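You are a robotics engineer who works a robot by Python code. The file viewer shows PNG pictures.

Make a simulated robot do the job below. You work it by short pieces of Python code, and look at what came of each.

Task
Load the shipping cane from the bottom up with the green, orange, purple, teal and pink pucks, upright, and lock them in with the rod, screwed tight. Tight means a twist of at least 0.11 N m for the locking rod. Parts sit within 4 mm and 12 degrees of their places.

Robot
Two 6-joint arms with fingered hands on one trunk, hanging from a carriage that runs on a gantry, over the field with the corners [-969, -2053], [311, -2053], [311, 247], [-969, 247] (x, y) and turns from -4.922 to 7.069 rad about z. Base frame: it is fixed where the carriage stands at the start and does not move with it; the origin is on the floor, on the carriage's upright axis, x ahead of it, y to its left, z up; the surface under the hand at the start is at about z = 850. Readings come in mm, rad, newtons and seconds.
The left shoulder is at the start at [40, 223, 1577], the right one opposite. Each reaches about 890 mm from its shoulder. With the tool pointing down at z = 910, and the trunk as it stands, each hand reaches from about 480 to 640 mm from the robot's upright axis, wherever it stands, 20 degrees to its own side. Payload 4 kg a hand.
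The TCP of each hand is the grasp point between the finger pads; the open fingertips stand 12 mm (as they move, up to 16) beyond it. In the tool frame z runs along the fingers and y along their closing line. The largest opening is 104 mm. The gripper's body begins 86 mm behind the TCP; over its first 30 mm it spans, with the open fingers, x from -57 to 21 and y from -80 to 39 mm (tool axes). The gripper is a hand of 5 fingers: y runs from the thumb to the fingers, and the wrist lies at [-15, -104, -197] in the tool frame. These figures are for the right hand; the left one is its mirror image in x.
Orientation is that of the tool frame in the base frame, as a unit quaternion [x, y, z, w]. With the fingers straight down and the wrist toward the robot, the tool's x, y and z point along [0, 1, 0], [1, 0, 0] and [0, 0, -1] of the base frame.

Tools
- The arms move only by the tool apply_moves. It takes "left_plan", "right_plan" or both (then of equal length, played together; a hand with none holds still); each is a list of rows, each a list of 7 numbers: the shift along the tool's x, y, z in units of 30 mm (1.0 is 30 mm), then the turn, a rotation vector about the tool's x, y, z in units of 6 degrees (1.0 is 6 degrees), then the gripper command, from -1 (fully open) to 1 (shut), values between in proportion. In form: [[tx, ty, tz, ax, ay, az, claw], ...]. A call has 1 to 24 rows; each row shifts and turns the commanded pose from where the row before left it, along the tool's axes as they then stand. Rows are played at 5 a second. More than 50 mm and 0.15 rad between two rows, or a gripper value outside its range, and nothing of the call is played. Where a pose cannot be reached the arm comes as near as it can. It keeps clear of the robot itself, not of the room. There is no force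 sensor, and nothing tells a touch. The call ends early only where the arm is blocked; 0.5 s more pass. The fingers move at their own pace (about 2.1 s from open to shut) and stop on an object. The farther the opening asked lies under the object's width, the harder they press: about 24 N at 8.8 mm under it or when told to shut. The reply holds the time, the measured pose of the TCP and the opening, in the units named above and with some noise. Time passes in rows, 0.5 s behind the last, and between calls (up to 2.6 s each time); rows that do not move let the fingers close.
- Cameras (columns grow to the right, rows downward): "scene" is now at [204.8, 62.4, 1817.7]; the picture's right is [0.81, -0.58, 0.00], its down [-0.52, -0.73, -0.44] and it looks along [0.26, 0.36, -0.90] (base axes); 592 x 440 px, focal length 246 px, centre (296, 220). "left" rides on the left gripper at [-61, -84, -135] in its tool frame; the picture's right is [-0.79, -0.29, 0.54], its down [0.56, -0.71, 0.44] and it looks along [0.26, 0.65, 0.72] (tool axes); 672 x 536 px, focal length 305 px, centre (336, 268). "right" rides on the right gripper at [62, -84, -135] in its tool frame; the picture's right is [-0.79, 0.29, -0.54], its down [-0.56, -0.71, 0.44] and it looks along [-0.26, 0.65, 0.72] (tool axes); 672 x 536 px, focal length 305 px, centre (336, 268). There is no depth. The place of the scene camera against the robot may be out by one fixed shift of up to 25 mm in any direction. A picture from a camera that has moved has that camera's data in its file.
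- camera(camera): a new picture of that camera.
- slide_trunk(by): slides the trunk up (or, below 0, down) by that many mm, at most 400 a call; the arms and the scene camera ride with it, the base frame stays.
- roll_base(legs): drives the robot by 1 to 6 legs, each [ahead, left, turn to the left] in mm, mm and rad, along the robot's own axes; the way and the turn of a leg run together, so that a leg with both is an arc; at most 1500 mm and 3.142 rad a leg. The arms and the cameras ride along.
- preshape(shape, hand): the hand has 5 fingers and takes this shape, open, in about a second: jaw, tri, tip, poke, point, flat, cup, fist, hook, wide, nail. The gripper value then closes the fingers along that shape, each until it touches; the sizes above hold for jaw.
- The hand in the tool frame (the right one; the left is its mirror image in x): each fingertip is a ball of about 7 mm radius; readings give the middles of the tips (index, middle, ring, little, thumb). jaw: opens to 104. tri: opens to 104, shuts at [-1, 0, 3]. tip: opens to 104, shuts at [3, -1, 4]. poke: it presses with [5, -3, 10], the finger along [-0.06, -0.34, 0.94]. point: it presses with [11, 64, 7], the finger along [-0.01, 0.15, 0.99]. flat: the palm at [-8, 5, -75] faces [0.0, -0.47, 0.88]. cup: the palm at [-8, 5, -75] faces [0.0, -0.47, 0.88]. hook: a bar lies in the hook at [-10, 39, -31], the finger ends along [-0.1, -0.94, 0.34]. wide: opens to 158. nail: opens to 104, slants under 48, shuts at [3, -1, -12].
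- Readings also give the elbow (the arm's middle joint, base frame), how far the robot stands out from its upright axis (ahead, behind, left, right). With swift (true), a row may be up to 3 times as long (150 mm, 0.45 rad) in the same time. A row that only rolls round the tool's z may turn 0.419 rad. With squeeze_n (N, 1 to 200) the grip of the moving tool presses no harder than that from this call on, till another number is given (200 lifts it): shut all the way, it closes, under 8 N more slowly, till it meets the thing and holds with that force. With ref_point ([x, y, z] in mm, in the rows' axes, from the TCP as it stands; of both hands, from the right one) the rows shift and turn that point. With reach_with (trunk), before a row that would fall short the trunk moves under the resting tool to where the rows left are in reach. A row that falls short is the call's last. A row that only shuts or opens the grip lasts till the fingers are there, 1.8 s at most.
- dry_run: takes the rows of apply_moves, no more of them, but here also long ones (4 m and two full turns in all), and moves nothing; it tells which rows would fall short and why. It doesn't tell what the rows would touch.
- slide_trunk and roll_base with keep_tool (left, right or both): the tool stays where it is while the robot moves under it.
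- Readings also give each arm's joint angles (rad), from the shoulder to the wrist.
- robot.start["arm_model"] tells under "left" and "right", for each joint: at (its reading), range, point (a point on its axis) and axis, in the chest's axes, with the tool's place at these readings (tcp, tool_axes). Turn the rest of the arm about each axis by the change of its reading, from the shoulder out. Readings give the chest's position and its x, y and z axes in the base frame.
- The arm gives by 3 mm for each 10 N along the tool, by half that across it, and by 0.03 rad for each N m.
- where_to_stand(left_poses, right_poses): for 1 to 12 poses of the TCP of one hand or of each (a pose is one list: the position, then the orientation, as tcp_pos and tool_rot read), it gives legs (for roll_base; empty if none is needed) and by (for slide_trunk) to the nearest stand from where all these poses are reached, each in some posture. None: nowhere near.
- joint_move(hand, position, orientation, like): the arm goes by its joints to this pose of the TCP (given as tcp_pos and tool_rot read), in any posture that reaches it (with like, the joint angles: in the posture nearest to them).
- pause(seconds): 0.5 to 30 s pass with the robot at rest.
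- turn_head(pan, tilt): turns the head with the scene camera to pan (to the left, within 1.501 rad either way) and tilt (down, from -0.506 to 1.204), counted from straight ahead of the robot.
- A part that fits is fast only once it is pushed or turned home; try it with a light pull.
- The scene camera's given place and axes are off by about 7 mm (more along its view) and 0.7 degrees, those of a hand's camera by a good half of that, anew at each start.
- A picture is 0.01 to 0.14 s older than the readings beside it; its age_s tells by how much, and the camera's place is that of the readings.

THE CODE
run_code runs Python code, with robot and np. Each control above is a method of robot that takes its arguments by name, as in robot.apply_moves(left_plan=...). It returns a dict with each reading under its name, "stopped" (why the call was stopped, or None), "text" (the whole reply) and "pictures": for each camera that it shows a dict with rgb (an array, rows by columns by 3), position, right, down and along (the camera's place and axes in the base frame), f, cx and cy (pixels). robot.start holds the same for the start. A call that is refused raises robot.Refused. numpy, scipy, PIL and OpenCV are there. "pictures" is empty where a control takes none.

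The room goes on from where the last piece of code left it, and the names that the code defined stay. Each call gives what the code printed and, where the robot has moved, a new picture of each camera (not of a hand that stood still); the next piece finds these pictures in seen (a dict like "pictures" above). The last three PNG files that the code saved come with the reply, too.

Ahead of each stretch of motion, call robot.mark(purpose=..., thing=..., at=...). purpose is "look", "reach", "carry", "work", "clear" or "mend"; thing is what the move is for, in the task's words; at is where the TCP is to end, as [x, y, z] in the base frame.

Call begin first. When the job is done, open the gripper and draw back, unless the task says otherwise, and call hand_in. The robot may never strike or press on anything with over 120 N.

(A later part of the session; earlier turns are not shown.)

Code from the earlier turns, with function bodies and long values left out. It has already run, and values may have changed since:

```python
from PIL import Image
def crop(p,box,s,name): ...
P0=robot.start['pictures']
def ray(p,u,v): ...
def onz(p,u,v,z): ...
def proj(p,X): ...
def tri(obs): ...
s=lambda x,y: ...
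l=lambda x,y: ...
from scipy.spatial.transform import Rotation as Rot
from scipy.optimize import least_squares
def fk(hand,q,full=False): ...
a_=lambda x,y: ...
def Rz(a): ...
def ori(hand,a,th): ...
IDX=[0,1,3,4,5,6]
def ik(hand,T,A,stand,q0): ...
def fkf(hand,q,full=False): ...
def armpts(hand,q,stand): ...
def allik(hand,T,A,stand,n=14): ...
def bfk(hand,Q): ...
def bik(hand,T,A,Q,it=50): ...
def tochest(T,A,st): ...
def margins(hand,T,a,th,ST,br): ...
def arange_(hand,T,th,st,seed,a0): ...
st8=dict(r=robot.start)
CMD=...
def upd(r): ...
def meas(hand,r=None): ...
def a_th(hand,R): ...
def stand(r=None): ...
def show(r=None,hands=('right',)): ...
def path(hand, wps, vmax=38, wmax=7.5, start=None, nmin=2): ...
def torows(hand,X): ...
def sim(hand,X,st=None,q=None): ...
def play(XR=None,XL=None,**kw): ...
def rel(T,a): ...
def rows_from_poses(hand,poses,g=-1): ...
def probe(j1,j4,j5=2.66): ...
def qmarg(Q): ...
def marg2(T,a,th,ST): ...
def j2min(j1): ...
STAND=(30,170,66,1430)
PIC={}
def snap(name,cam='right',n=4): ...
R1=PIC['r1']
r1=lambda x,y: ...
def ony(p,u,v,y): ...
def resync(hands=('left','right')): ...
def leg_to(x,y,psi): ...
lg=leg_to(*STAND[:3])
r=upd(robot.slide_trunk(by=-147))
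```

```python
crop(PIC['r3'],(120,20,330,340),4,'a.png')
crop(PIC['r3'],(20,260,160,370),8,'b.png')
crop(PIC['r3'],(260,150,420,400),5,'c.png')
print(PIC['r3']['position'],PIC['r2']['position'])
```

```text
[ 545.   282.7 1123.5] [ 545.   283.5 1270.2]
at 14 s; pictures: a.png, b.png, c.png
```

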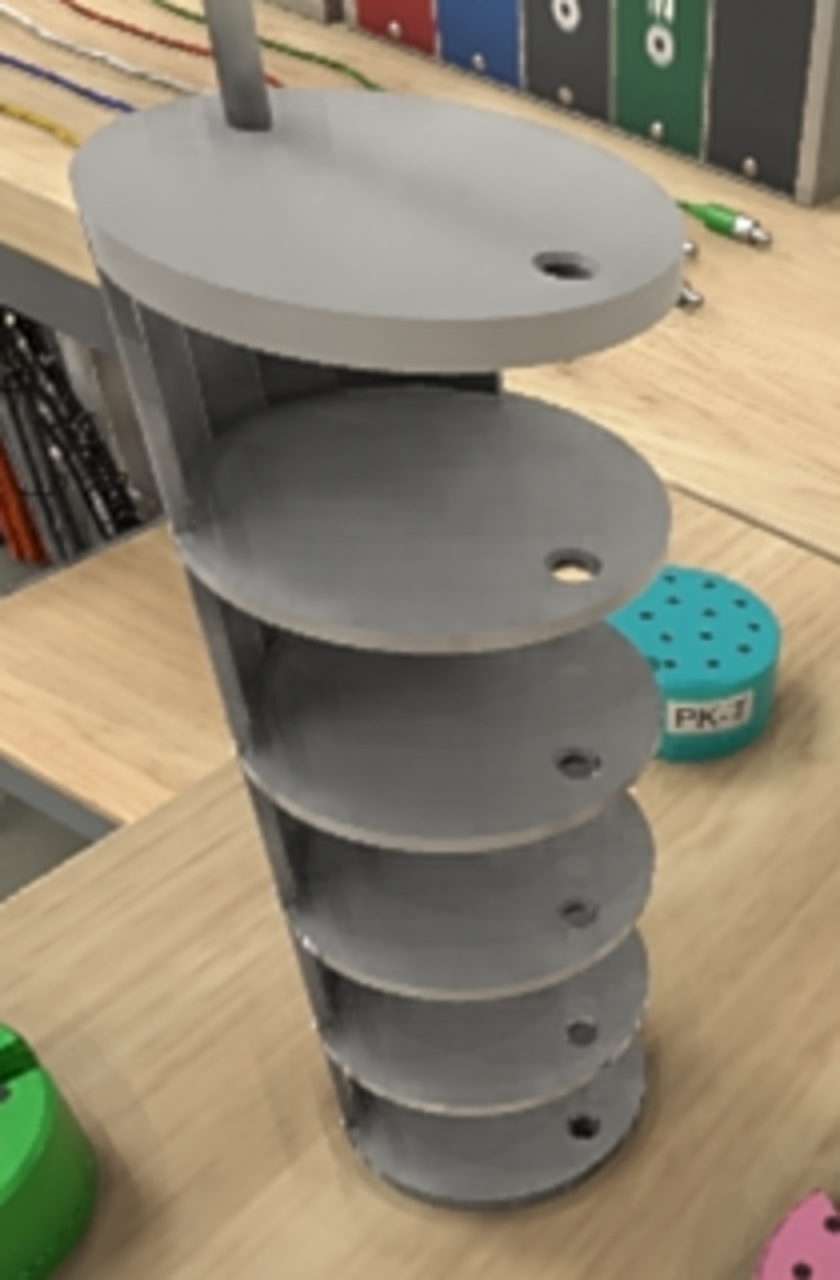

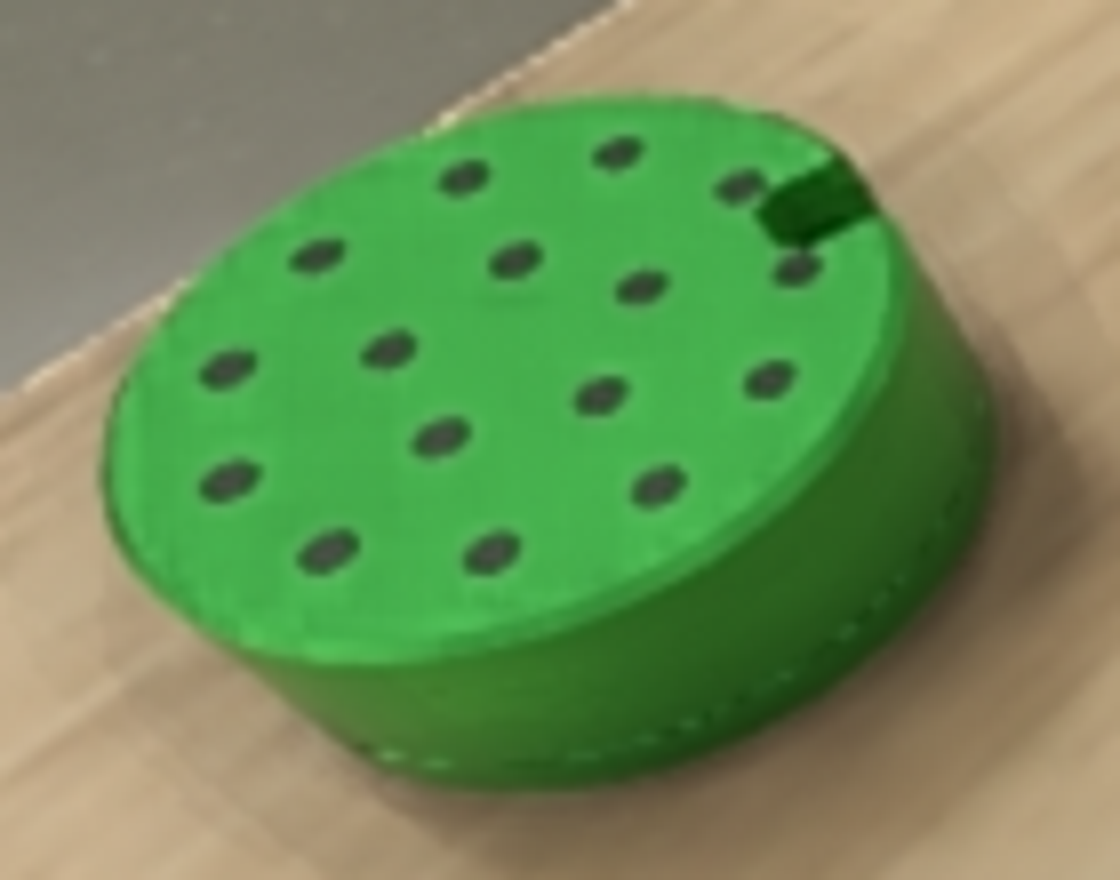

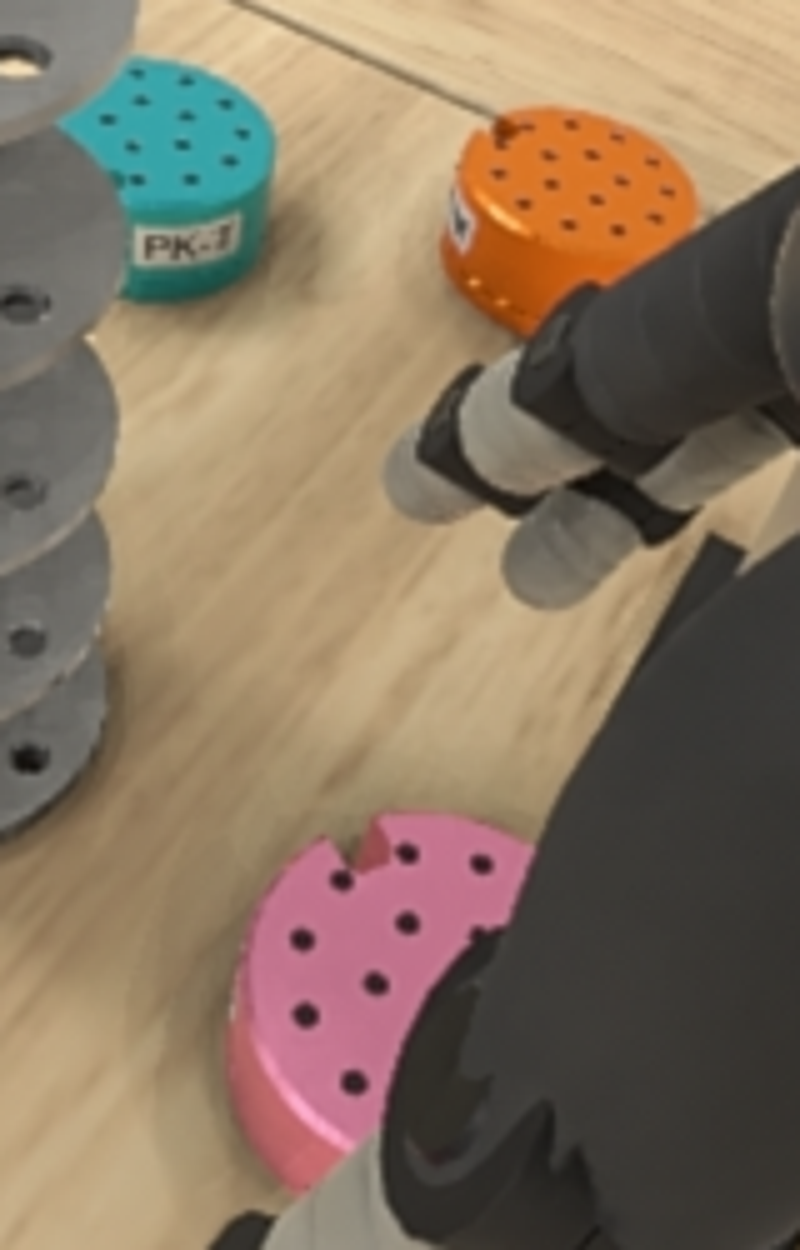

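```python
import cv2
from scipy import ndimage as ndi
def blob(p,u,v,rad=3.5):
    g=p['rgb'].astype(float).max(2)
    for it in range(4):
        yy,xx=np.mgrid[int(v)-8:int(v)+9,int(u)-8:int(u)+9]
        if yy.min()<0 or xx.min()<0 or yy.max()>=g.shape[0] or xx.max()>=g.shape[1]: return u,v
        m=(xx+.5-u)**2+(yy+.5-v)**2<=rad**2;w=g[yy,xx];bg=np.percentile(w[m],75);lo=w[m].min()
        ww=np.clip(bg-w-0.25*(bg-lo),0,None)*m
        u,v=(ww*(xx+.5)).sum()/ww.sum(),(ww*(yy+.5)).sum()/ww.sum()
    return u,v
R3=PIC['r3'];R2=PIC['r2']
g3=[(740,187),(618,154),(464,178),(317,256),(228,369),(230,481),(328,552),(492,553),(658,486),(769,380),(798,269),(641,288),(516,260),(389,350),(441,438),(601,396)]
g2=[(277,621),(234,610),(183,622),(138,655),(114,700),(119,744),(155,770),(208,768),(260,741),(294,698),(299,654),(247,663),(204,654),(166,691),(185,724),(238,707)]
G3=np.array([blob(R3,20+x/8,260+y/8,4) for x,y in g3]);G2=np.array([blob(R2,90+x/4,200+y/4,3) for x,y in g2])
X=np.array([tri([(R3,*a),(R2,*b)])[0] for a,b in zip(G3,G2)]);print(X.mean(0),X[:,2].std())
X=np.array([onz(R3,*a,X[:,2].mean()) for a in G3]);c=X[:11].mean(0)
print(np.c_[np.linalg.norm(X-c,axis=1),np.degrees(np.arctan2(*(X-c).T[1::-1]))])
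no=[onz(R3,20+x/8,260+y/8,c[2]) for x,y in [(835,158),(755,210),(795,250),(880,215)]];print([(np.linalg.norm(n-c),np.degrees(np.arctan2(*(n-c)[1::-1]))) for n in no],np.linalg.norm(no[1]-no[2]))
h3=[(566,265),(573,564),(577,762),(578,912),(581,1031),(584,1127)];h2=[(697,277),(702,385),(702,468),(704,538),(705,595),(706,644)];h1=[(298,80),(346,211),(378,322),(408,421),(441,512),(464,597)]
for a,b,c1 in zip(h3,h2,h1): print(tri([(R3,120+a[0]/4,20+a[1]/4),(R2,90+b[0]/4,200+b[1]/4),r1(*c1)]))
# fingertips in the picture
pm,Rm=meas('right')
print([proj(R3,pm+Rm@np.array(t)) for t in st8['r']['right_fingertips']])
print((260+432/5,150+476/5),(260+552/5,150+562/5))
```

```text
[338.56 320.66 890.7 ] 1.0334102520328248
[[  23.56   87.91]
 [  23.5   123.15]
 [  23.47  155.97]
 [  23.66 -170.9 ]
 [  23.79 -138.05]
 [  23.92 -105.53]
 [  23.9   -73.23]
 [  23.98  -40.69]
 [  23.88   -8.08]
 [  23.8    24.26]
 [  24.37   64.54]
 [  10.72   72.83]
 [  10.54  146.39]
 [  10.87 -140.64]
 [  11.03  -69.7 ]
 [  11.02    0.9 ]]
[(np.float64(31.416700594299535), np.float64(82.59915640383224)), (np.float64(22.662462905795344), np.float64(81.18442850877463)), (np.float64(23.78401813776458), np.float64(63.42041597558853)), (np.float64(31.77664055079472), np.float64(64.84430817692446))] 7.256448293973447
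(array([ 439.72,  417.78, 1057.96]), [array([0.2, 0.2]), array([-0.3, -0.4]), array([0.2, 0.1])])
(array([ 440.99,  417.05, 1016.49]), [array([1. , 0.4]), array([-0.3,  0.4]), array([-0.4, -0.3])])
(array([440.24, 417.43, 976.62]), [array([0.4, 0.7]), array([-0.2, -0.1]), array([-0.1, -0.2])])
(array([440.12, 417.09, 937.72]), [array([0.5, 0.7]), array([-0.5, -0.6]), array([ 0.2, -0.1])])
(array([440.87, 416.45, 899.36]), [array([0.6, 0.7]), array([-0.2, -0.1]), array([-0.3, -0.2])])
(array([440.16, 417.13, 859.19]), [array([0.2, 0.1]), array([-0.3, -0.4]), array([0.2, 0. ])])
[array([346.75, 252.08]), array([371.12, 270.76]), array([452.92, 341.54]), array([493.65, 361.03]), array([294.12, 453.43])]
(346.4, 245.2) (370.4, 262.4)
at 14 s; pictures: none, as the robot has not moved
```

```python
from PIL import ImageDraw
def overlay(p,box,sc,name,lines=(),pts=(),balls=()):
    im=Image.fromarray(p['rgb']).crop(box);im=im.resize((int(im.width*sc),int(im.height*sc)),Image.BICUBIC);d=ImageDraw.Draw(im)
    f=lambda X:(proj(p,X)-box[:2])*sc
    for Ln in lines: d.line([tuple(x) for x in f(np.array(Ln))],fill=(255,255,0),width=1)
    for X in pts:
        u,v=f(X);d.line([u-4,v,u+4,v],fill=(255,0,0));d.line([u,v-4,u,v+4],fill=(255,0,0))
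    for X,rad in balls:
        n=np.array(X)-p['position'];n/=np.linalg.norm(n);e1=np.cross(n,p['down']);e1/=np.linalg.norm(e1);e2=np.cross(n,e1)
        t=np.linspace(0,2*np.pi,40)[:,None];d.line([tuple(x) for x in f(X+rad*(np.cos(t)*e1+np.sin(t)*e2))],fill=(0,255,255))
    im.save(name)
def circ(c,r,a0=0,a1=360):
    t=np.radians(np.linspace(a0,a1,73));return np.array(c)+np.c_[r*np.cos(t),r*np.sin(t),0*t]
CAMP=np.array([62,-84,-135.])
pc,Rc=np.array(R3['position']),np.array([R3['right'],R3['down'],R3['along']]).T
print(Rm.T@(pc-pm),Rm.T@Rc)
tips=[pm+Rm@np.array(t) for t in st8['r']['right_fingertips']]
overlay(R3,(320,200,430,300),9,'a.png',balls=[(t,7) for t in tips])
overlay(R3,(260,390,370,490),9,'b.png',balls=[(t,7) for t in tips])
```

```text
[  63.36  -83.37 -134.92] [[-0.79 -0.56 -0.26]
 [ 0.29 -0.71  0.65]
 [-0.54  0.44  0.72]]
at 14 s; pictures: a.png, b.png
```

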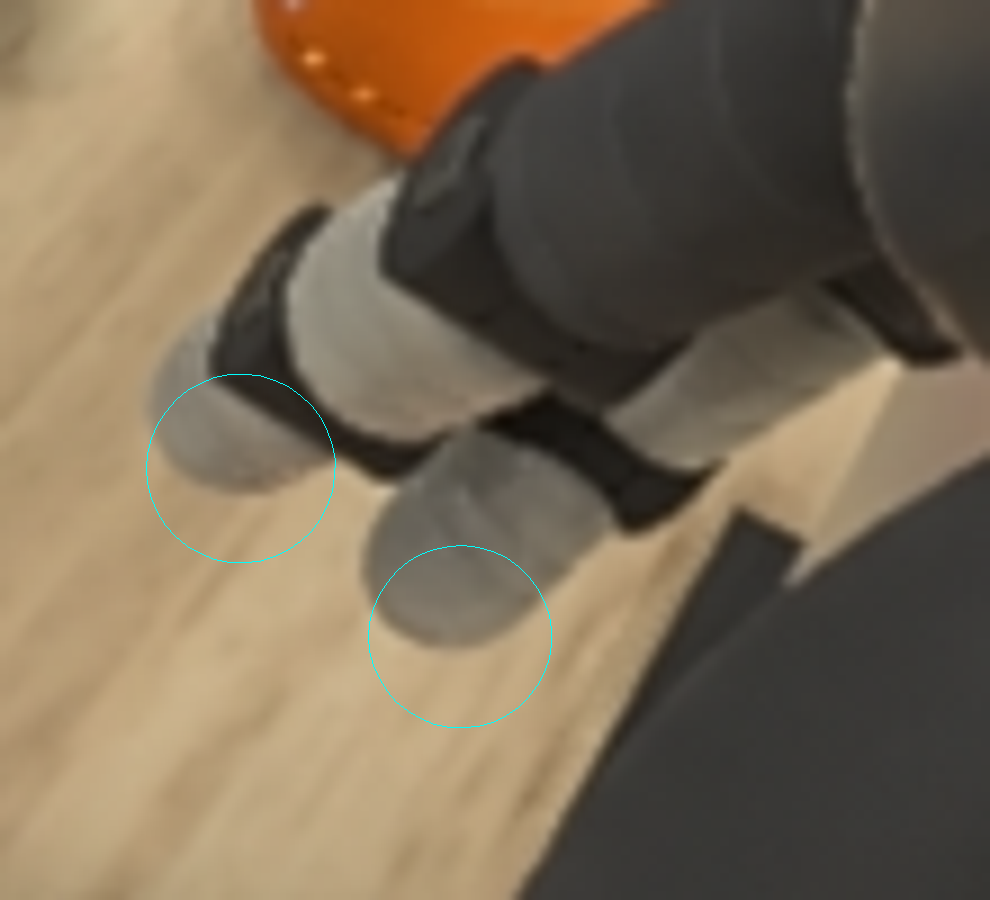

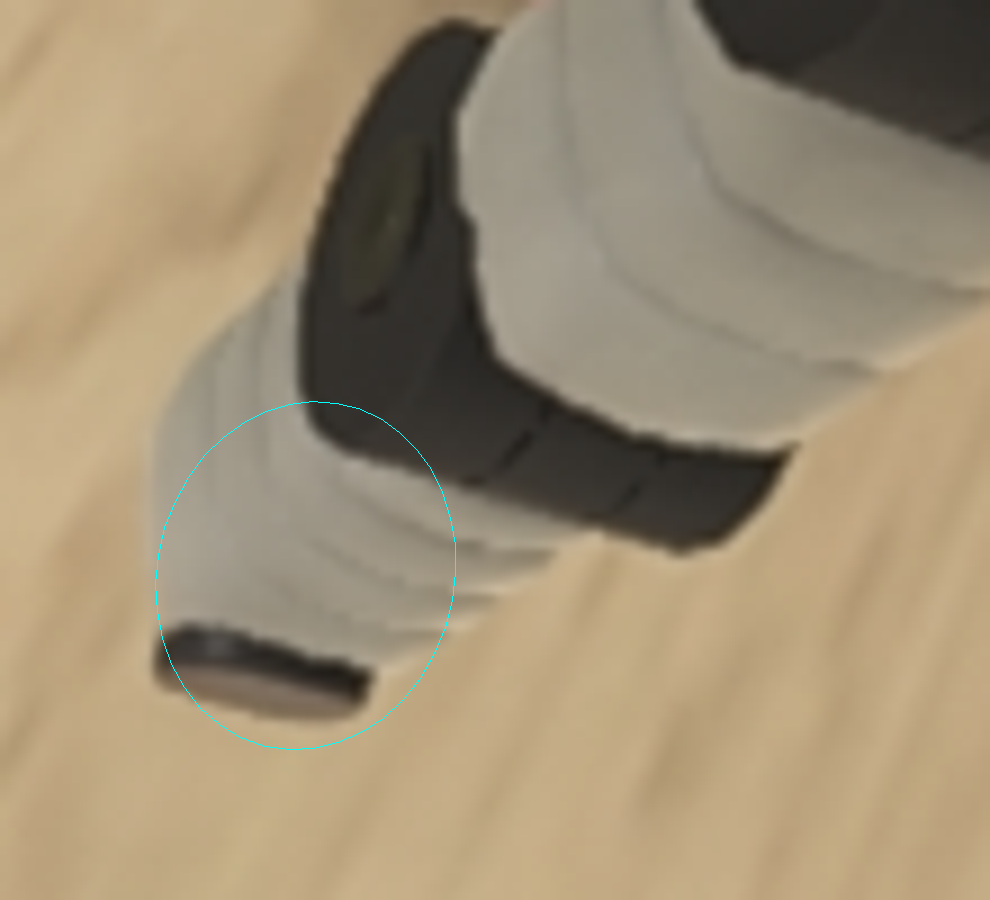

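```python
PIC['l0']=P0['left']
MOUNT={'r':np.zeros(6),'l':np.zeros(6),'s':np.zeros(6)}
def cal(name,m=None):
    p=PIC[name];m=MOUNT[name[0]] if m is None else m
    Rc=np.array([p['right'],p['down'],p['along']],float).T
    R2_=Rc@Rot.from_rotvec(np.radians(m[3:])).as_matrix();q=dict(p)
    q.update(position=np.array(p['position'])+Rc@m[:3],right=R2_[:,0],down=R2_[:,1],along=R2_[:,2]);return q
PAT=dict(ro=24.,ri=11.,zt=889.)
ANG=np.r_[(np.arange(11)+.5)*360/11,np.arange(5)*72.]
def holes(x,y,phi,z=None,ro=None,ri=None):
    r=np.r_[[ro or PAT['ro']]*11,[ri or PAT['ri']]*5];t=np.radians(ANG+phi)
    return np.c_[x+r*np.cos(t),y+r*np.sin(t),np.full(16,PAT['zt'] if z is None else z)]
HUE=dict(green=62,orange=12,teal=92,pink=167,purple=136)
def cmask(p,col):
    hsv=cv2.cvtColor(p['rgb'],cv2.COLOR_RGB2HSV).astype(int);dh=np.abs((hsv[...,0]-HUE[col]+90)%180-90)
    return (dh<(6 if col=='orange' else 12))&(hsv[...,1]>(170 if col=='orange' else 65))&(hsv[...,2]>90)
def darkmap(p,col,sz):
    g=p['rgb'].astype(float).max(2);m=cmask(p,col)
    k=int(2*round(sz*1.6)+1);se=cv2.getStructuringElement(cv2.MORPH_ELLIPSE,(k,k))
    cl=cv2.morphologyEx(g,cv2.MORPH_CLOSE,se);mm=cv2.morphologyEx(m.astype(np.uint8),cv2.MORPH_CLOSE,se)>0
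    return ndi.gaussian_filter((cl-g)*mm,max(.6,sz*.45)),mm
def findpuck(name,col,x,y,phi,z=None,rng=12,arng=16):
    p=cal(name);z=PAT['zt'] if z is None else z
    dist=np.linalg.norm(np.array([x,y,z])-p['position']);sz=max(1.2,2.2*p['f']/dist)
    D,mm=darkmap(p,col,sz);best=None
    for st_,ast,rg_,arg in ((1.,2.,rng,arng),(.2,.4,1.2,2.4)):
        gx,gy,ga=np.meshgrid(np.arange(-rg_,rg_+.01,st_)+x,np.arange(-rg_,rg_+.01,st_)+y,np.arange(-arg,arg+.01,ast)+phi,indexing='ij')
        r=np.r_[[PAT['ro']]*11,[PAT['ri']]*5];t=np.radians(ANG+ga.ravel()[:,None])
        X=np.stack([gx.ravel()[:,None]+r*np.cos(t),gy.ravel()[:,None]+r*np.sin(t),np.full(t.shape,z)],-1)
        uv=proj(p,X);v=ndi.map_coordinates(D,[uv[...,1]-.5,uv[...,0]-.5],order=1);scv=np.minimum(v,np.percentile(D[D>5],97)).sum(1);i=scv.argmax()
        x,y,phi=gx.ravel()[i],gy.ravel()[i],ga.ravel()[i];vv=v[i];uvb=uv[i]
    obs=[]
    for k in range(16):
        if vv[k]>.45*np.sort(vv)[-3] and k not in (0,10):
            u,v_=blob(p,*uvb[k],max(2.2,sz*1.7))
            if np.hypot(u-uvb[k][0],v_-uvb[k][1])<max(.8,sz*.4): obs.append((k,u,v_))
    return np.array([x,y,phi]),obs
PK=dict(green=[338,321,73],orange=[452,635,161],teal=[356,574,-80],pink=[533,407,143],purple=[452,183,-75])
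OBS=[]
for nm,cols in dict(r1=['green','pink','purple','teal'],r2=['green','teal','orange'],r3=['green','teal','orange','pink'],l0=['green','teal','pink']).items():
    for col in cols:
        e,ob=findpuck(nm,col,*PK[col],rng=10 if nm!='r1' else 8,arng=10);print(nm,col,e,len(ob))
        if nm!='r1': OBS+= [(nm,col+'0',k,u,v) for k,u,v in ob]
```

```text
r1 green [336.2 316.6  73.4] 14
r1 pink [532.  401.  148.2] 10
r1 purple [453.2 179.6 -77.4] 11
r1 teal [358.8 571.2 -79.6] 8
r2 green [337.6 320.8  74.2] 14
r2 teal [361.  576.  -79.6] 10
r2 orange [459.8 636.4 171. ] 6
r3 green [337.2 320.4  74.2] 14
r3 teal [360.  574.8 -80. ] 11
r3 orange [459.4 634.8 171. ] 14
r3 pink [533.4 405.8 148.2] 6
l0 green [331.6 322.8  73.4] 5
l0 teal [354.6 575.8 -79.6] 14
l0 pink [526.2 406.6 148.6] 6
at 14 s; pictures: none, as the robot has not moved
```

```python
print(findpuck('r3','orange',459,635,172,arng=14)[0], np.degrees(np.arctan2(*(onz(R3,260+500/5,150+125/5,889)-[459.4,634.8,0])[1::-1])))
PK.update(green=[337,320,74],teal=[360,575,-80],pink=[533,406,148],purple=[453,180,-77]);PK['orange']=list(findpuck('r3','orange',459,635,172,arng=14)[0])
OBS=[]
def addpuck(nm,col,inst,guess,z=None,rng=6,arng=6):
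    e,ob=findpuck(nm,col,*guess,z=z,rng=rng,arng=arng)
    OBS[:]=[o for o in OBS if not(o[0]==nm and o[1]==inst)]+[(nm,inst,k,u,v) for k,u,v in ob]
    if inst not in INST: INST[inst]=np.array(e)
    return e,len(ob)
INST={}
for nm,cols in dict(r3=['green','teal','orange','pink'],r1=['green','pink','purple','teal'],r2=['green','teal','orange'],l0=['green','teal','pink']).items():
    for col in cols: addpuck(nm,col,col+'0',PK[col],rng=8)
CH=[('r3',i,120+a[0]/4,20+a[1]/4) for i,a in zip((5,4,3,2,1,0),h3)]+[('r2',i,90+a[0]/4,200+a[1]/4) for i,a in zip((5,4,3,2,1,0),h2)]+[('r1',i,50+a[0]/5,a[1]/5) for i,a in zip((5,4,3,2,1,0),h1)]
CANE=dict(hx=440.,hy=417.,z0=859.,pitch=39.3,ztop=1058.)
def holez(i,C=None):
    C=C or CANE;return C['ztop'] if i==5 else C['z0']+i*C['pitch']
EXTRA=[]
def BA(verbose=True):
    names=list(INST);ck=list(CANE)
    x0=np.r_[MOUNT['r'],MOUNT['l'],PAT['ro'],PAT['ri'],PAT['zt'],[CANE[k] for k in ck],np.concatenate([INST[n] for n in names])]
    grp={}
    for o in OBS: grp.setdefault(o[:2],[]).append(o[2:])
    grp={k:np.array(v) for k,v in grp.items()}
    def f(x,rep=False):
        M={'r':x[:6],'l':x[6:12]};C=dict(zip(ck,x[15:20]));I={n:x[20+3*i:23+3*i] for i,n in enumerate(names)}
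        cams={n:cal(n,M[n[0]]) for n in set([k[0] for k in grp]+[c[0] for c in CH])}
        res=[x[:3]/3,x[3:6]/.3,x[6:9]/3,x[9:12]/.3]
        for (nm,inst),o in grp.items():
            e=(proj(cams[nm],holes(*I[inst],x[14],x[12],x[13])[o[:,0].astype(int)])-o[:,1:]).ravel();res.append(e/.3*np.sqrt(min(1,5/len(o))))
            if rep: print(nm,inst,len(o),e.reshape(-1,2).mean(0),round(e.std(),2))
        for nm,i,u,v in CH:
            e=proj(cams[nm],[C['hx'],C['hy'],holez(i,C)])-[u,v];res.append(e/.4)
            if rep and np.abs(e).max()>.6: print(nm,'hole',i,e)
        for fn in EXTRA: res.append(fn(M,x,C,I))
        return np.concatenate(res)
    r=least_squares(f,x0,loss='soft_l1',f_scale=2);x=r.x;sd=np.sqrt(np.diag(np.linalg.inv(r.jac.T@r.jac)))
    MOUNT['r'],MOUNT['l']=x[:6],x[6:12];PAT.update(ro=x[12],ri=x[13],zt=x[14]);CANE.update(dict(zip(ck,x[15:20])))
    for i,n in enumerate(names): INST[n]=x[20+3*i:23+3*i]
    if verbose: f(x,True)
    print('mount r',x[:6],'+-',sd[:6]);print('mount l',x[6:12]);print('pat',x[12:15],sd[12:15],'cane',x[15:20],sd[15:20]);print(INST)
BA()
```

```text
[459.2 634.8 170.8] 168.62839071236323
r3 green0 14 [0.23 0.14] 0.1
r3 teal0 11 [ 0.27 -0.14] 0.22
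r3 orange0 14 [ 0.33 -0.12] 0.27
r3 pink0 6 [-0.02  0.08] 0.1
r1 green0 14 [-0.08 -0.06] 0.17
r1 pink0 11 [-0.14 -0.13] 0.23
r1 purple0 11 [-0.    0.02] 0.25
r1 teal0 8 [0.16 0.24] 0.18
r2 green0 14 [-0.26 -0.04] 0.12
r2 teal0 10 [-0.42 -0.14] 0.2
r2 orange0 6 [-0.46  0.08] 0.29
l0 green0 5 [0.04 0.02] 0.11
l0 teal0 14 [ 0.02 -0.05] 0.08
l0 pink0 6 [-0.08  0.02] 0.1
r3 hole 2 [0.68 0.36]
r3 hole 1 [0.67 0.13]
r2 hole 4 [-0.63  0.31]
r1 hole 5 [0.69 0.41]
r1 hole 4 [-0.61  0.13]
mount r [-0.76  0.53  0.94 -0.02 -0.09  0.12] +- [1.44 1.95 2.06 0.04 0.1  0.12]
mount l [-1.5  -2.57 -0.34  0.22 -0.04 -0.18]
pat [ 23.94  10.98 887.3 ] [0.07 0.08 2.23] cane [ 439.76  416.35  859.57   39.05 1057.57] [1.44 1.6  2.28 0.14 2.2 ]
{'green0': array([335.51, 320.44,  73.83]), 'teal0': array([358.81, 575.43, -79.92]), 'orange0': array([458.48, 635.29, 171.33]), 'pink0': array([532.15, 405.17, 147.22]), 'purple0': array([452.79, 182.34, -76.93])}
at 14 s; pictures: none, as the robot has not moved
```

```python
C3=cal('r3');C2=cal('r2')
def fitcirc(P):
    P=np.array(P)[:,:2];r=least_squares(lambda x:np.linalg.norm(P-x[:2],axis=1)-x[2],[*P.mean(0),35]);return r.x,r.fun.std()
top3=[(71,170),(130,115),(330,89),(480,104),(600,147),(683,228),(640,285),(560,312),(450,320),(300,302),(180,262),(100,210)]
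top2=[(416,235),(450,150),(600,100),(680,117),(740,165),(768,235),(740,300),(680,343),(600,357),(500,338),(440,290)]
print('top',fitcirc([onz(C3,120+x/4,20+y/4,CANE['ztop']) for x,y in top3]),fitcirc([onz(C2,90+x/4,200+y/4,CANE['ztop']) for x,y in top2]))
print('hook',onz(C3,120+248/4,20+124/4,CANE['ztop']),onz(C2,90+507/4,200+164/4,CANE['ztop']))
def zoncyl(p,u,v,c,r):
    o,d=ray(p,u,v);oo=o[:2]-c;a=d[:2]@d[:2];b=2*oo@d[:2];cc=oo@oo-r*r;t=(-b-np.sqrt(b*b-4*a*cc))/2/a;return o+t*d
cc,_=fitcirc([onz(C3,120+x/4,20+y/4,CANE['ztop']) for x,y in top3])
for nm,x,y in [('top up',450,320),('top lo',460,371),('s4 up',460,640),('s4 lo',462,653),('s3 up',470,840),('s3 lo',472,851),('s2 up',485,991),('s2 lo',485,999),('s1 up',490,1107),('s1 lo',490,1114),('s0 up',500,1193),('s0 lo',502,1208)]:
    print(nm,zoncyl(C3,120+x/4,20+y/4,cc[:2],cc[2]))
g=INST['green0']
for r_ in (32,32.5,33): print(r_,[zoncyl(C3,20+x/8,260+y/8,g[:2],r_)[2] for x,y in [(540,792),(700,760),(860,672),(950,560)]],[zoncyl(C3,20+x/8,260+y/8,g[:2],r_)[2] for x,y in [(400,668),(650,590),(800,470)]])
print('rim',[np.linalg.norm(onz(C3,20+x/8,260+y/8,PAT['zt']-1)[:2]-g[:2]) for x,y in [(100,480),(170,300),(430,133),(620,93),(770,118),(240,650)]])
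print('shell edges',[np.degrees(np.arctan2(*(onz(C3,120+x/4,20+y/4,holez(4))[:2]-cc[:2])[::-1])) for x,y in [(172,528),(500,392),(200,470)]],[np.linalg.norm(onz(C3,120+x/4,20+y/4,holez(4))[:2]-cc[:2]) for x,y in [(172,528),(500,392),(350,393),(270,415)]])
print('knob',tri([(C3,532,56),(cal('l0'),337.5,303)]),tri([(cal('r1'),50+577/5,251/5),(cal('l0'),300+246/3,240+277/3)]))
crop(PIC['r3'],(460,30,580,180),7,'a.png')
crop(PIC['r3'],(130,60,260,170),9,'b.png')
```

```text
top (array([412.37, 418.06,  37.02]), np.float64(0.6927536709209837)) (array([412.51, 417.33,  37.26]), np.float64(1.0484528364551962))
hook [ 385.94  418.39 1057.57] [ 386.29  418.25 1057.57]
top up [ 440.72  394.24 1057.22]
top lo [ 441.1  394.7 1051.5]
s4 up [ 438.91  392.24 1014.43]
s4 lo [ 438.96  392.29 1012.26]
s3 up [437.59 390.96 975.94]
s3 lo [437.67 391.03 973.42]
s2 up [437.2 390.6 936.8]
s2 lo [437.07 390.48 934.42]
s1 up [435.81 389.4  898.  ]
s1 lo [435.66 389.28 895.34]
s0 up [435.57 389.21 861.92]
s0 lo [435.57 389.2  854.82]
32 [np.float64(853.3528505227139), np.float64(853.740896242153), np.float64(853.6139715375012), np.float64(855.2627990094026)] [np.float64(882.0994266916234), np.float64(884.6717495606722), np.float64(886.4260366369649)]
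32.5 [np.float64(854.5112298154056), np.float64(854.5471875897658), np.float64(854.3657246551718), np.float64(856.1572760916409)] [np.float64(883.1277182722888), np.float64(885.3395384690173), np.float64(887.1259492036417)]
33 [np.float64(855.6404835540759), np.float64(855.3509985871249), np.float64(855.1172414246794), np.float64(857.0443992059974)] [np.float64(884.1306819746559), np.float64(886.0070102480804), np.float64(887.8240497474817)]
rim [np.float64(33.368282274740444), np.float64(33.78126054404092), np.float64(33.030765215556166), np.float64(33.14761864038925), np.float64(32.497457644347605), np.float64(33.92252903385771)]
shell edges [np.float64(-119.22169786086204), np.float64(113.23662225733226), np.float64(-144.55849833401064)] [np.float64(37.94541129039474), np.float64(35.14199595183553), np.float64(32.96729851468242), np.float64(33.01731197395888)]
knob (array([ 551.84,  529.95, 1082.5 ]), [array([ 0.9, -0.4]), array([0.2, 0.3])]) (array([554.08, 530.14, 962.52]), [array([-0.2,  0.1]), array([-0.2, -0.4])])
at 14 s; pictures: a.png, b.png
```

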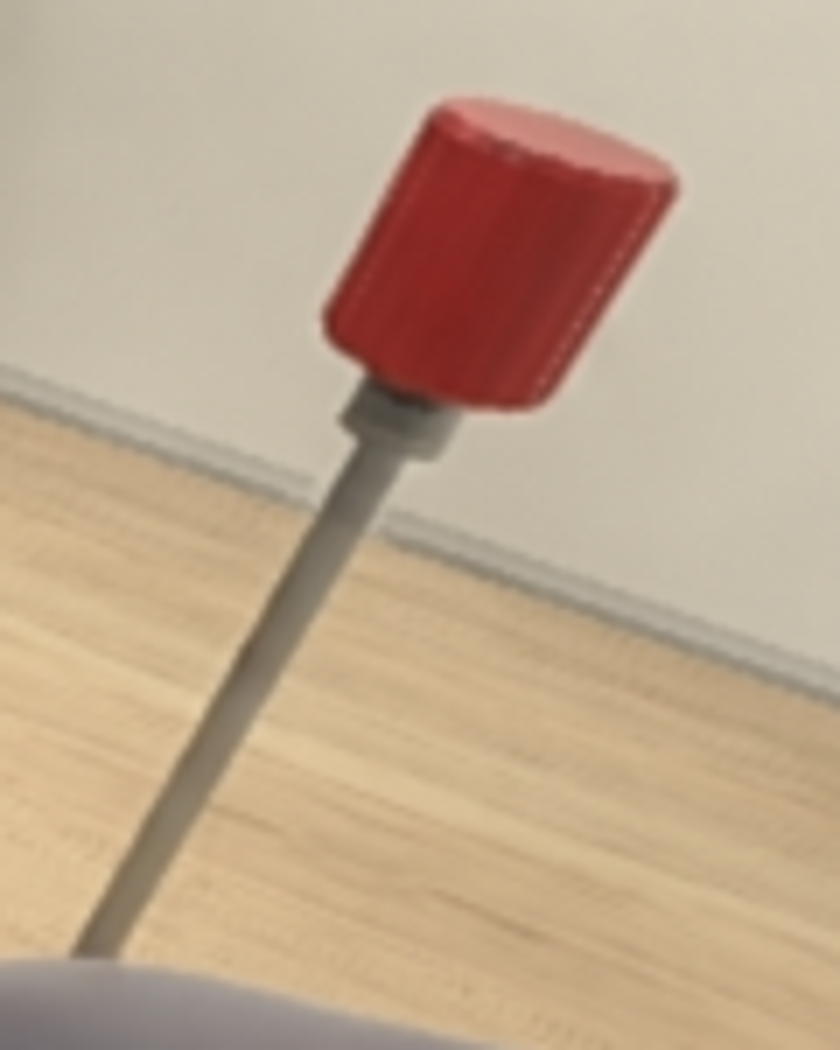

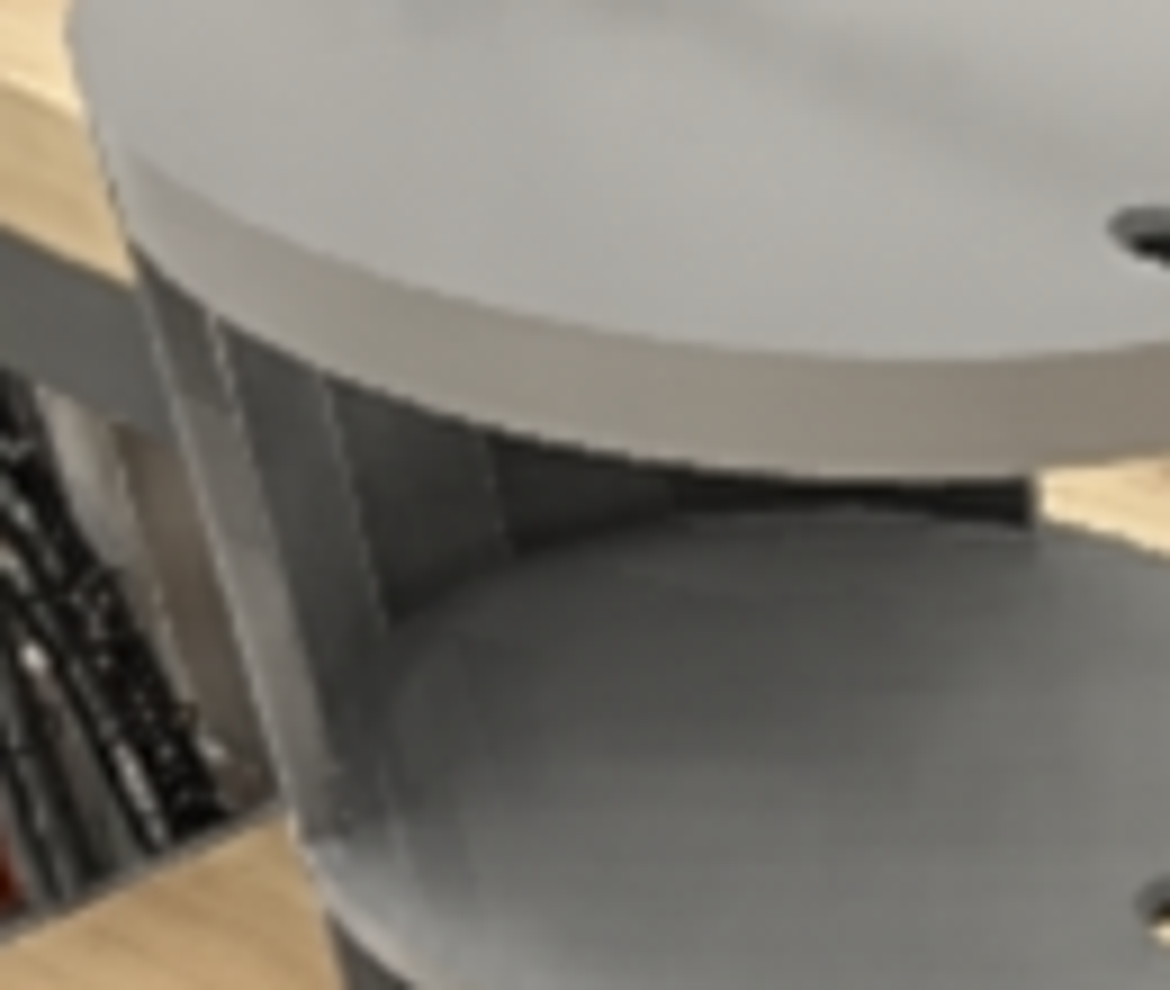

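```python
for nm,uv in [('l0',[(457,298),(490,352),(520,400),(545,440),(578,487)])]:
    print([ony(cal(nm),u,v,419) for u,v in uv])
S3=PIC['s3'];sb=lambda x,y:(S3,240+x/5,170+y/5)
print('s3 offs',onz(*sb(484,676),887)[:2]-INST['green0'][:2],onz(*sb(153,446),887)[:2]-INST['teal0'][:2],onz(*sb(762,618),887)[:2]-INST['purple0'][:2])
print('hook',[tri([sb(*a),s(*b)])[0] for a,b in [((467,232),(322,245)),((418,332),(257,312)),((409,437),(356,487)),((366,84),(471,186))]])
print('wheel',tri([sb(1053,760),a_(398,777)])[0],tri([sb(762,618),s(667,820)])[0])
def seg(a,b,r,n=None):
    a,b=np.array(a,float),np.array(b,float);n=n or max(2,int(np.linalg.norm(b-a)/(r*.7))+1)
    return [(*(a+(b-a)*t),r) for t in np.linspace(0,1,n)]
def handsph(gap):
    y=gap/2+7;k=(gap-66)/38;H=[]
    H+=seg((9+2*k,y,3),(11,y+13,-16),7.5)+seg((11,y+13,-16),(12,y+16-3*k,-38),8.5)+seg((12,y+16-3*k,-38),(13,30,-72),10)
    H+=seg((-10,y,4),(-10,y+13,-15),7.5)+seg((-10,y+13,-15),(-10,y+16-3*k,-36),8.5)+seg((-10,y+16-3*k,-36),(-9,30,-70),10)
    H+=seg((0,-y,2),(0,-y-8,-22),8)+seg((0,-y-8,-22),(3,-y-6+5*k,-55),11)+seg((3,-y-6+5*k,-55),(5,-48,-95),15)
    H+=seg((-29,30,-72),(-29,22,-24),9)+seg((-29,22,-24),(-27,-5,-30),8)+seg((-47,27,-77),(-47,18,-30),9)+seg((-47,18,-30),(-44,-8,-34),8)
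    for x in (5,-18,-41): H+=seg((x,22,-80),(x*.8-3,-50,-125),16)
    H+=seg((-15,-62,-140),(-15,-75,-158),38)+[(62,-88,-142,24),(30,-85,-150,18)]
    return np.array(H)
HOOK=np.array(seg((386,418,1053),(386,418,1275),4,30)+[(366+20*np.cos(t),419,1275+20*np.sin(t),4) for t in np.linspace(0,np.pi,8)]+seg((346,419,1275),(346,419,1235),4,5))
OBST=dict(cane=(412.4,417.4,37,850,1055),rod=(553,530,10,850,1082),wheel=(440,35,66,850,950),wknob=(440,35,12,850,972),green=(335.5,320.4,33,850,884),teal=(359,575,33,850,884),orange=(458.5,635,33,850,884),pink=(532,405,33,850,884),purple=(453,182,33,850,884))
def spheres(x,q,st,hand='right'):
    R=ori(hand,x[3],x[4]);H=handsph(max(0,52*(1-x[5])) if len(x)<7 else x[6])
    if hand=='left': H[:,0]*=-1
    H=np.c_[H[:,:3]@R.T+x[:3],H[:,3]]
    t,A,P,Ax=bfk(hand,q[None]);B=Rz(st[2]);P=P[0]@B.T+[st[0],st[1],st[3]];a5=B@Ax[0,4]
    fe=P[4]+a5*((P[5]-P[4])@a5)
    A_=np.array(seg(P[1],P[3],58)+seg(P[3],P[4],50)+seg(P[4],fe,40)+seg(fe,P[5],52)+seg(P[5],P[6],42))
    return H,A_
def clear(Sx,skip=()):
    out={};P,r=Sx[:,:3],Sx[:,3]
    for n,(x,y,R,z0,z1) in OBST.items():
        if n in skip: continue
        dr=np.hypot(P[:,0]-x,P[:,1]-y)-R;dz=P[:,2]-z1
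        out[n]=(np.where((dr>0)&(dz>0),np.hypot(dr,dz),np.maximum(dr,dz))-r).min()
    out['hook']=(np.linalg.norm(P[:,None]-HOOK[:,:3],axis=2)-r[:,None]-4).min()
    out['table']=(P[:,2]-r-850)[(P[:,0]>240)|(P[:,1]>670)].min(initial=999);out['wall']=(835-P[:,0]-r).min()
    u=np.clip((P[:,0]-646)*.527+(P[:,2]-850)*.85,0,298);Q_=np.c_[646+.527*u,np.clip(P[:,1],-600,225),850+.85*u];out['poster']=(np.linalg.norm(P-Q_,axis=1)-r).min()
    out['tray']=(np.linalg.norm(P-np.clip(P,[508,130,850],[586,219,872]),axis=1)-r).min()
    return out
def check(X,skip=(),st=None,q=None,gap=None,thr=25,hand='right'):
    st=st or stand();Q,e=sim(hand,X,st,q);best={}
    for i,(x,qq) in enumerate(zip(X,Q)):
        H,A_=spheres(np.r_[x,gap] if gap else x,qq,st,hand)
        for tag,Sx in (('h',H),('a',A_)):
            for n,v in clear(Sx,skip).items():
                if v<best.get(tag+':'+n,(999,))[0]: best[tag+':'+n]=(round(float(v)),i)
    m=qmarg(Q);print(len(X),'rows ikerr',e.max().round(3),'margin',m.min().round(2),'at',m.argmin(),'dq',np.abs(np.diff(Q,axis=0)).max().round(2) if len(Q)>1 else 0,{k:v for k,v in best.items() if v[0]<thr},'qend',Q[-1][IDX])
    return Q[-1]
def G(gap): return 1-gap/52
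def gpose(c,a,th,z,g,back=None):
    t=np.radians(th);d=(-0.3*np.cos(t)+3*np.sin(t)) if back is None else back
    return [c[0]+d*np.cos(np.radians(a)),c[1]+d*np.sin(np.radians(a)),z,a,th,g]
pk=INST['pink0']
X1=path('right',[gpose(pk,40,16,915,G(96)),gpose(pk,45,15,872,G(88))]);q=check(X1,skip=['pink'])
X2=path('right',[[528,398,884,38,15,0],[505,330,890,-30,15,0],[481,291,882,-90,15,0],[480,290,872,-95,15,0]],start=[*X1[-1][:5],0]);q=check(X2,skip=['pink'],q=q,gap=66)
```

```text
[array([ 384.85,  419.  , 1285.95]), array([ 337.86,  419.  , 1405.48]), array([ 348.71,  419.  , 1379.37]), array([ 351.45,  419.  , 1372.79]), array([ 353.4 ,  419.  , 1374.37])]
s3 offs [-14.07 -16.38] [-17.05 -18.14] [-13.14 -12.38]
hook [array([ 376.77,  402.86, 1282.95]), array([ 340.37,  401.8 , 1264.76]), array([ 377.84,  401.94, 1044.2 ]), array([ 546.48,  521.22, 1072.82])]
wheel [433.91  11.2  927.18] [446.66 164.41 864.47]
7 rows ikerr 0.0 margin 0.39 at 5 dq 0.19 {'h:table': (8, 6)} qend [ 0.26  0.46  1.23  1.13 -1.61 -1.27]
21 rows ikerr 0.0 margin 0.15 at 20 dq 0.19 {'h:purple': (20, 20), 'h:table': (8, 20), 'h:tray': (19, 20)} qend [-0.53  0.03  1.88 -0.62 -0.99  1.6 ]
at 14 s; pictures: none, as the robot has not moved
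```

```python
def grip(g,hand='right',n=1,**kw):
    r=upd(robot.apply_moves(**{hand+'_plan':[[0,0,0,0,0,0,float(g)]]*n},**kw));CMD[hand][2]=g;return r
robot.mark(purpose='reach',thing='pink puck',at=[float(v) for v in X1[-1][:3]])
r=play(X1);show(r);snap('r4')
print(findpuck('r4','pink',*INST['pink0'])[0])
r=grip(G(54));show(r);print(r['right_fingertips']);snap('r5')
print(findpuck('r5','pink',*INST['pink0'])[0])
crop(PIC['r4'],(200,180,460,500),3,'a.png');crop(PIC['r5'],(200,180,460,500),3,'b.png')
```

```text
right [536.  405.4 873.3] a,th,roll [45.08 14.98 -0.13] gap 87.0 err [ 3.5  -0.11  1.3 ] q [ 0.27  0.46  1.22  1.12 -1.61 -1.28]
stopped None t 16.2 stand [  33.    172.3    65.82 1430.5 ]
[531.15 405.37 146.42]
right [533.9 406.  874.3] a,th,roll [44.96 14.94 -0.04] gap 55.5 err [1.4  0.49 2.3 ] q [ 0.27  0.46  1.22  1.13 -1.61 -1.27]
stopped None t 17.7 stand [  33.    172.4    65.82 1430.5 ]
[[9.1, 34.9, 4.5], [-10.5, 38.0, 3.4], [-25.9, -7.1, -59.9], [-41.8, -10.0, -65.3], [-0.9, -36.4, 2.2]]
[529.95 404.77 148.42]
at 18 s; pictures: scene, right, a.png, b.png
```

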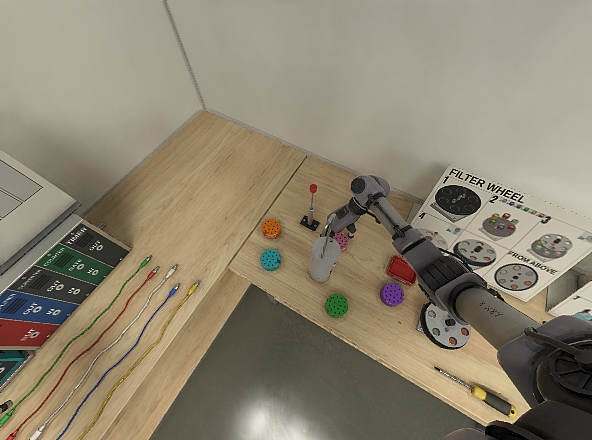

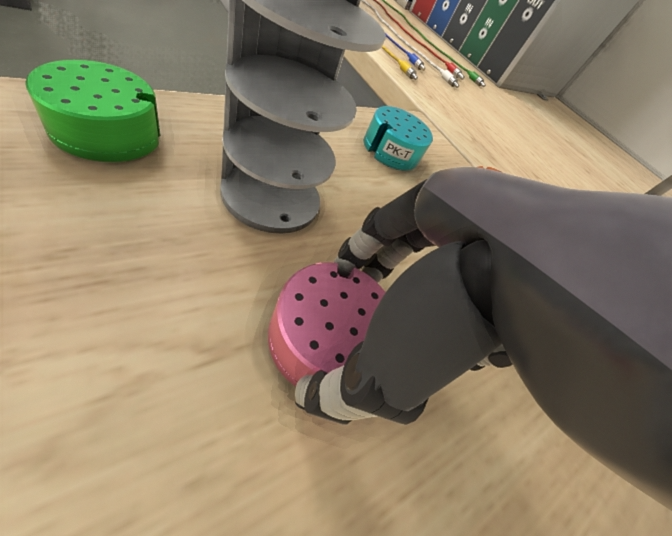

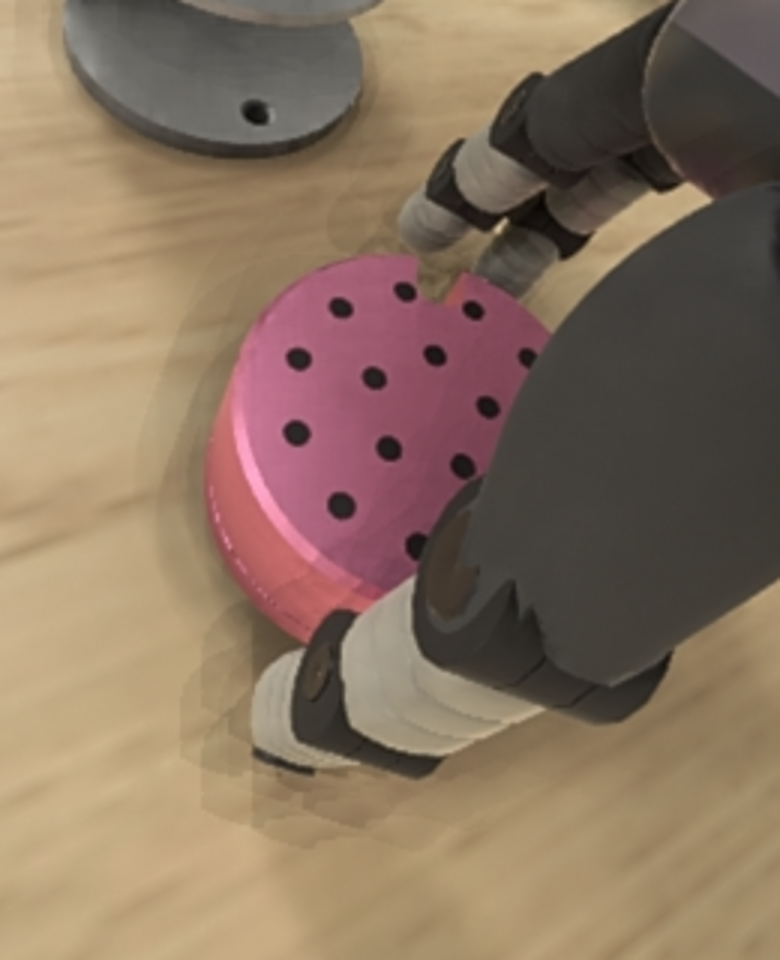

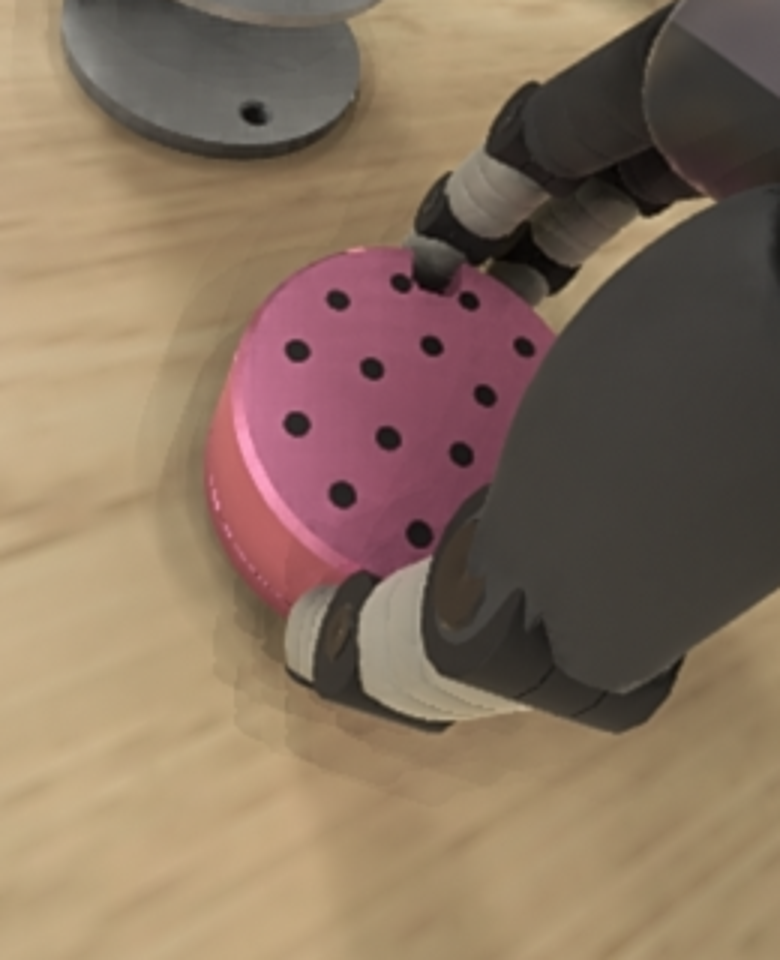

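```python
rr=robot.camera(camera='right');print(rr.keys());print(rr['text'])
def toolpose(p):
    Rc=np.array([p['right'],p['down'],p['along']],float).T;U,_,V=np.linalg.svd(Rc@CAMR.T);R=U@V
    return np.array(p['position'])-R@CAMP,R
p_=P0['right'];pm,Rm=meas('right',robot.start);CAMR=ori('right',-90,0).T@np.array([p_['right'],p_['down'],p_['along']]).T;print(CAMR.round(4).tolist())
for n in ('r1','r2','r3','r4','r5'):
    p,R=toolpose(PIC[n]);print(n,p,np.array(a_th('right',R)))
print(CMD['right'][0])
def puck6(name,col,guess,z=None,rng=6,arng=8):
    e,ob=findpuck(name,col,*guess,z=z,rng=rng,arng=arng);p=cal(name);ob=np.array(ob);H0=holes(0,0,0,0)
    def f(x):
        R=Rot.from_rotvec(np.radians([x[4],x[5],0])).as_matrix()@Rz(x[3])
        return (proj(p,H0[ob[:,0].astype(int)]@R.T+x[:3])-ob[:,1:]).ravel()
    r=least_squares(f,[e[0],e[1],PAT['zt'] if z is None else z,e[2],0,0]);return r.x,len(ob),round(r.fun.std(),2)
print(puck6('r4','pink',INST['pink0']),puck6('r5','pink',INST['pink0']),puck6('r3','green',INST['green0']),puck6('r4','green',INST['green0']))
for col in ('green','teal','pink'): print(addpuck('r4',col,col+'0',INST[col+'0']))
C4=cal('r4');overlay(C4,(200,0,400,250),5,'a.png',pts=[[CANE['hx'],CANE['hy'],holez(i)] for i in range(4)],lines=[circ([412.4,417.4,holez(i)],37) for i in range(4)])
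```

```text
dict_keys(['stopped', 'text', 'taken', 'pictures'])
taken
[[-0.7881, -0.559, -0.2579], [0.2896, -0.7062, 0.646], [-0.5432, 0.4344, 0.7185]]
r1 [ 378.72 -373.7  1121.86] [-54.31  24.75   0.01]
r2 [ 528.1   365.84 1121.68] [11.54 24.7   0.02]
r3 [527.55 364.92 974.98] [11.68 24.84  0.02]
r4 [532.61 406.87 873.31] [45.04 15.01  0.04]
r5 [532.9  405.72 873.21] [44.86 15.07  0.06]
[532.5  405.51 872.  ]
(array([531.54, 405.61, 887.29, 147.35,  -0.13,   0.05]), 7, np.float64(0.04)) (array([529.76, 405.36, 886.66, 148.31,  -0.31,   0.01]), 11, np.float64(0.03)) (array([335.72, 320.35, 887.8 ,  73.98,  -0.23,   0.15]), 14, np.float64(0.04)) (array([334.41, 320.58, 887.48,  73.88,  -0.1 ,   0.1 ]), 14, np.float64(0.08))
(array([334.11, 320.64,  74.23]), 14)
(array([358.21, 575.63, -80.32]), 14)
(array([531.15, 405.37, 146.42]), 7)
at 18 s; pictures: a.png
```

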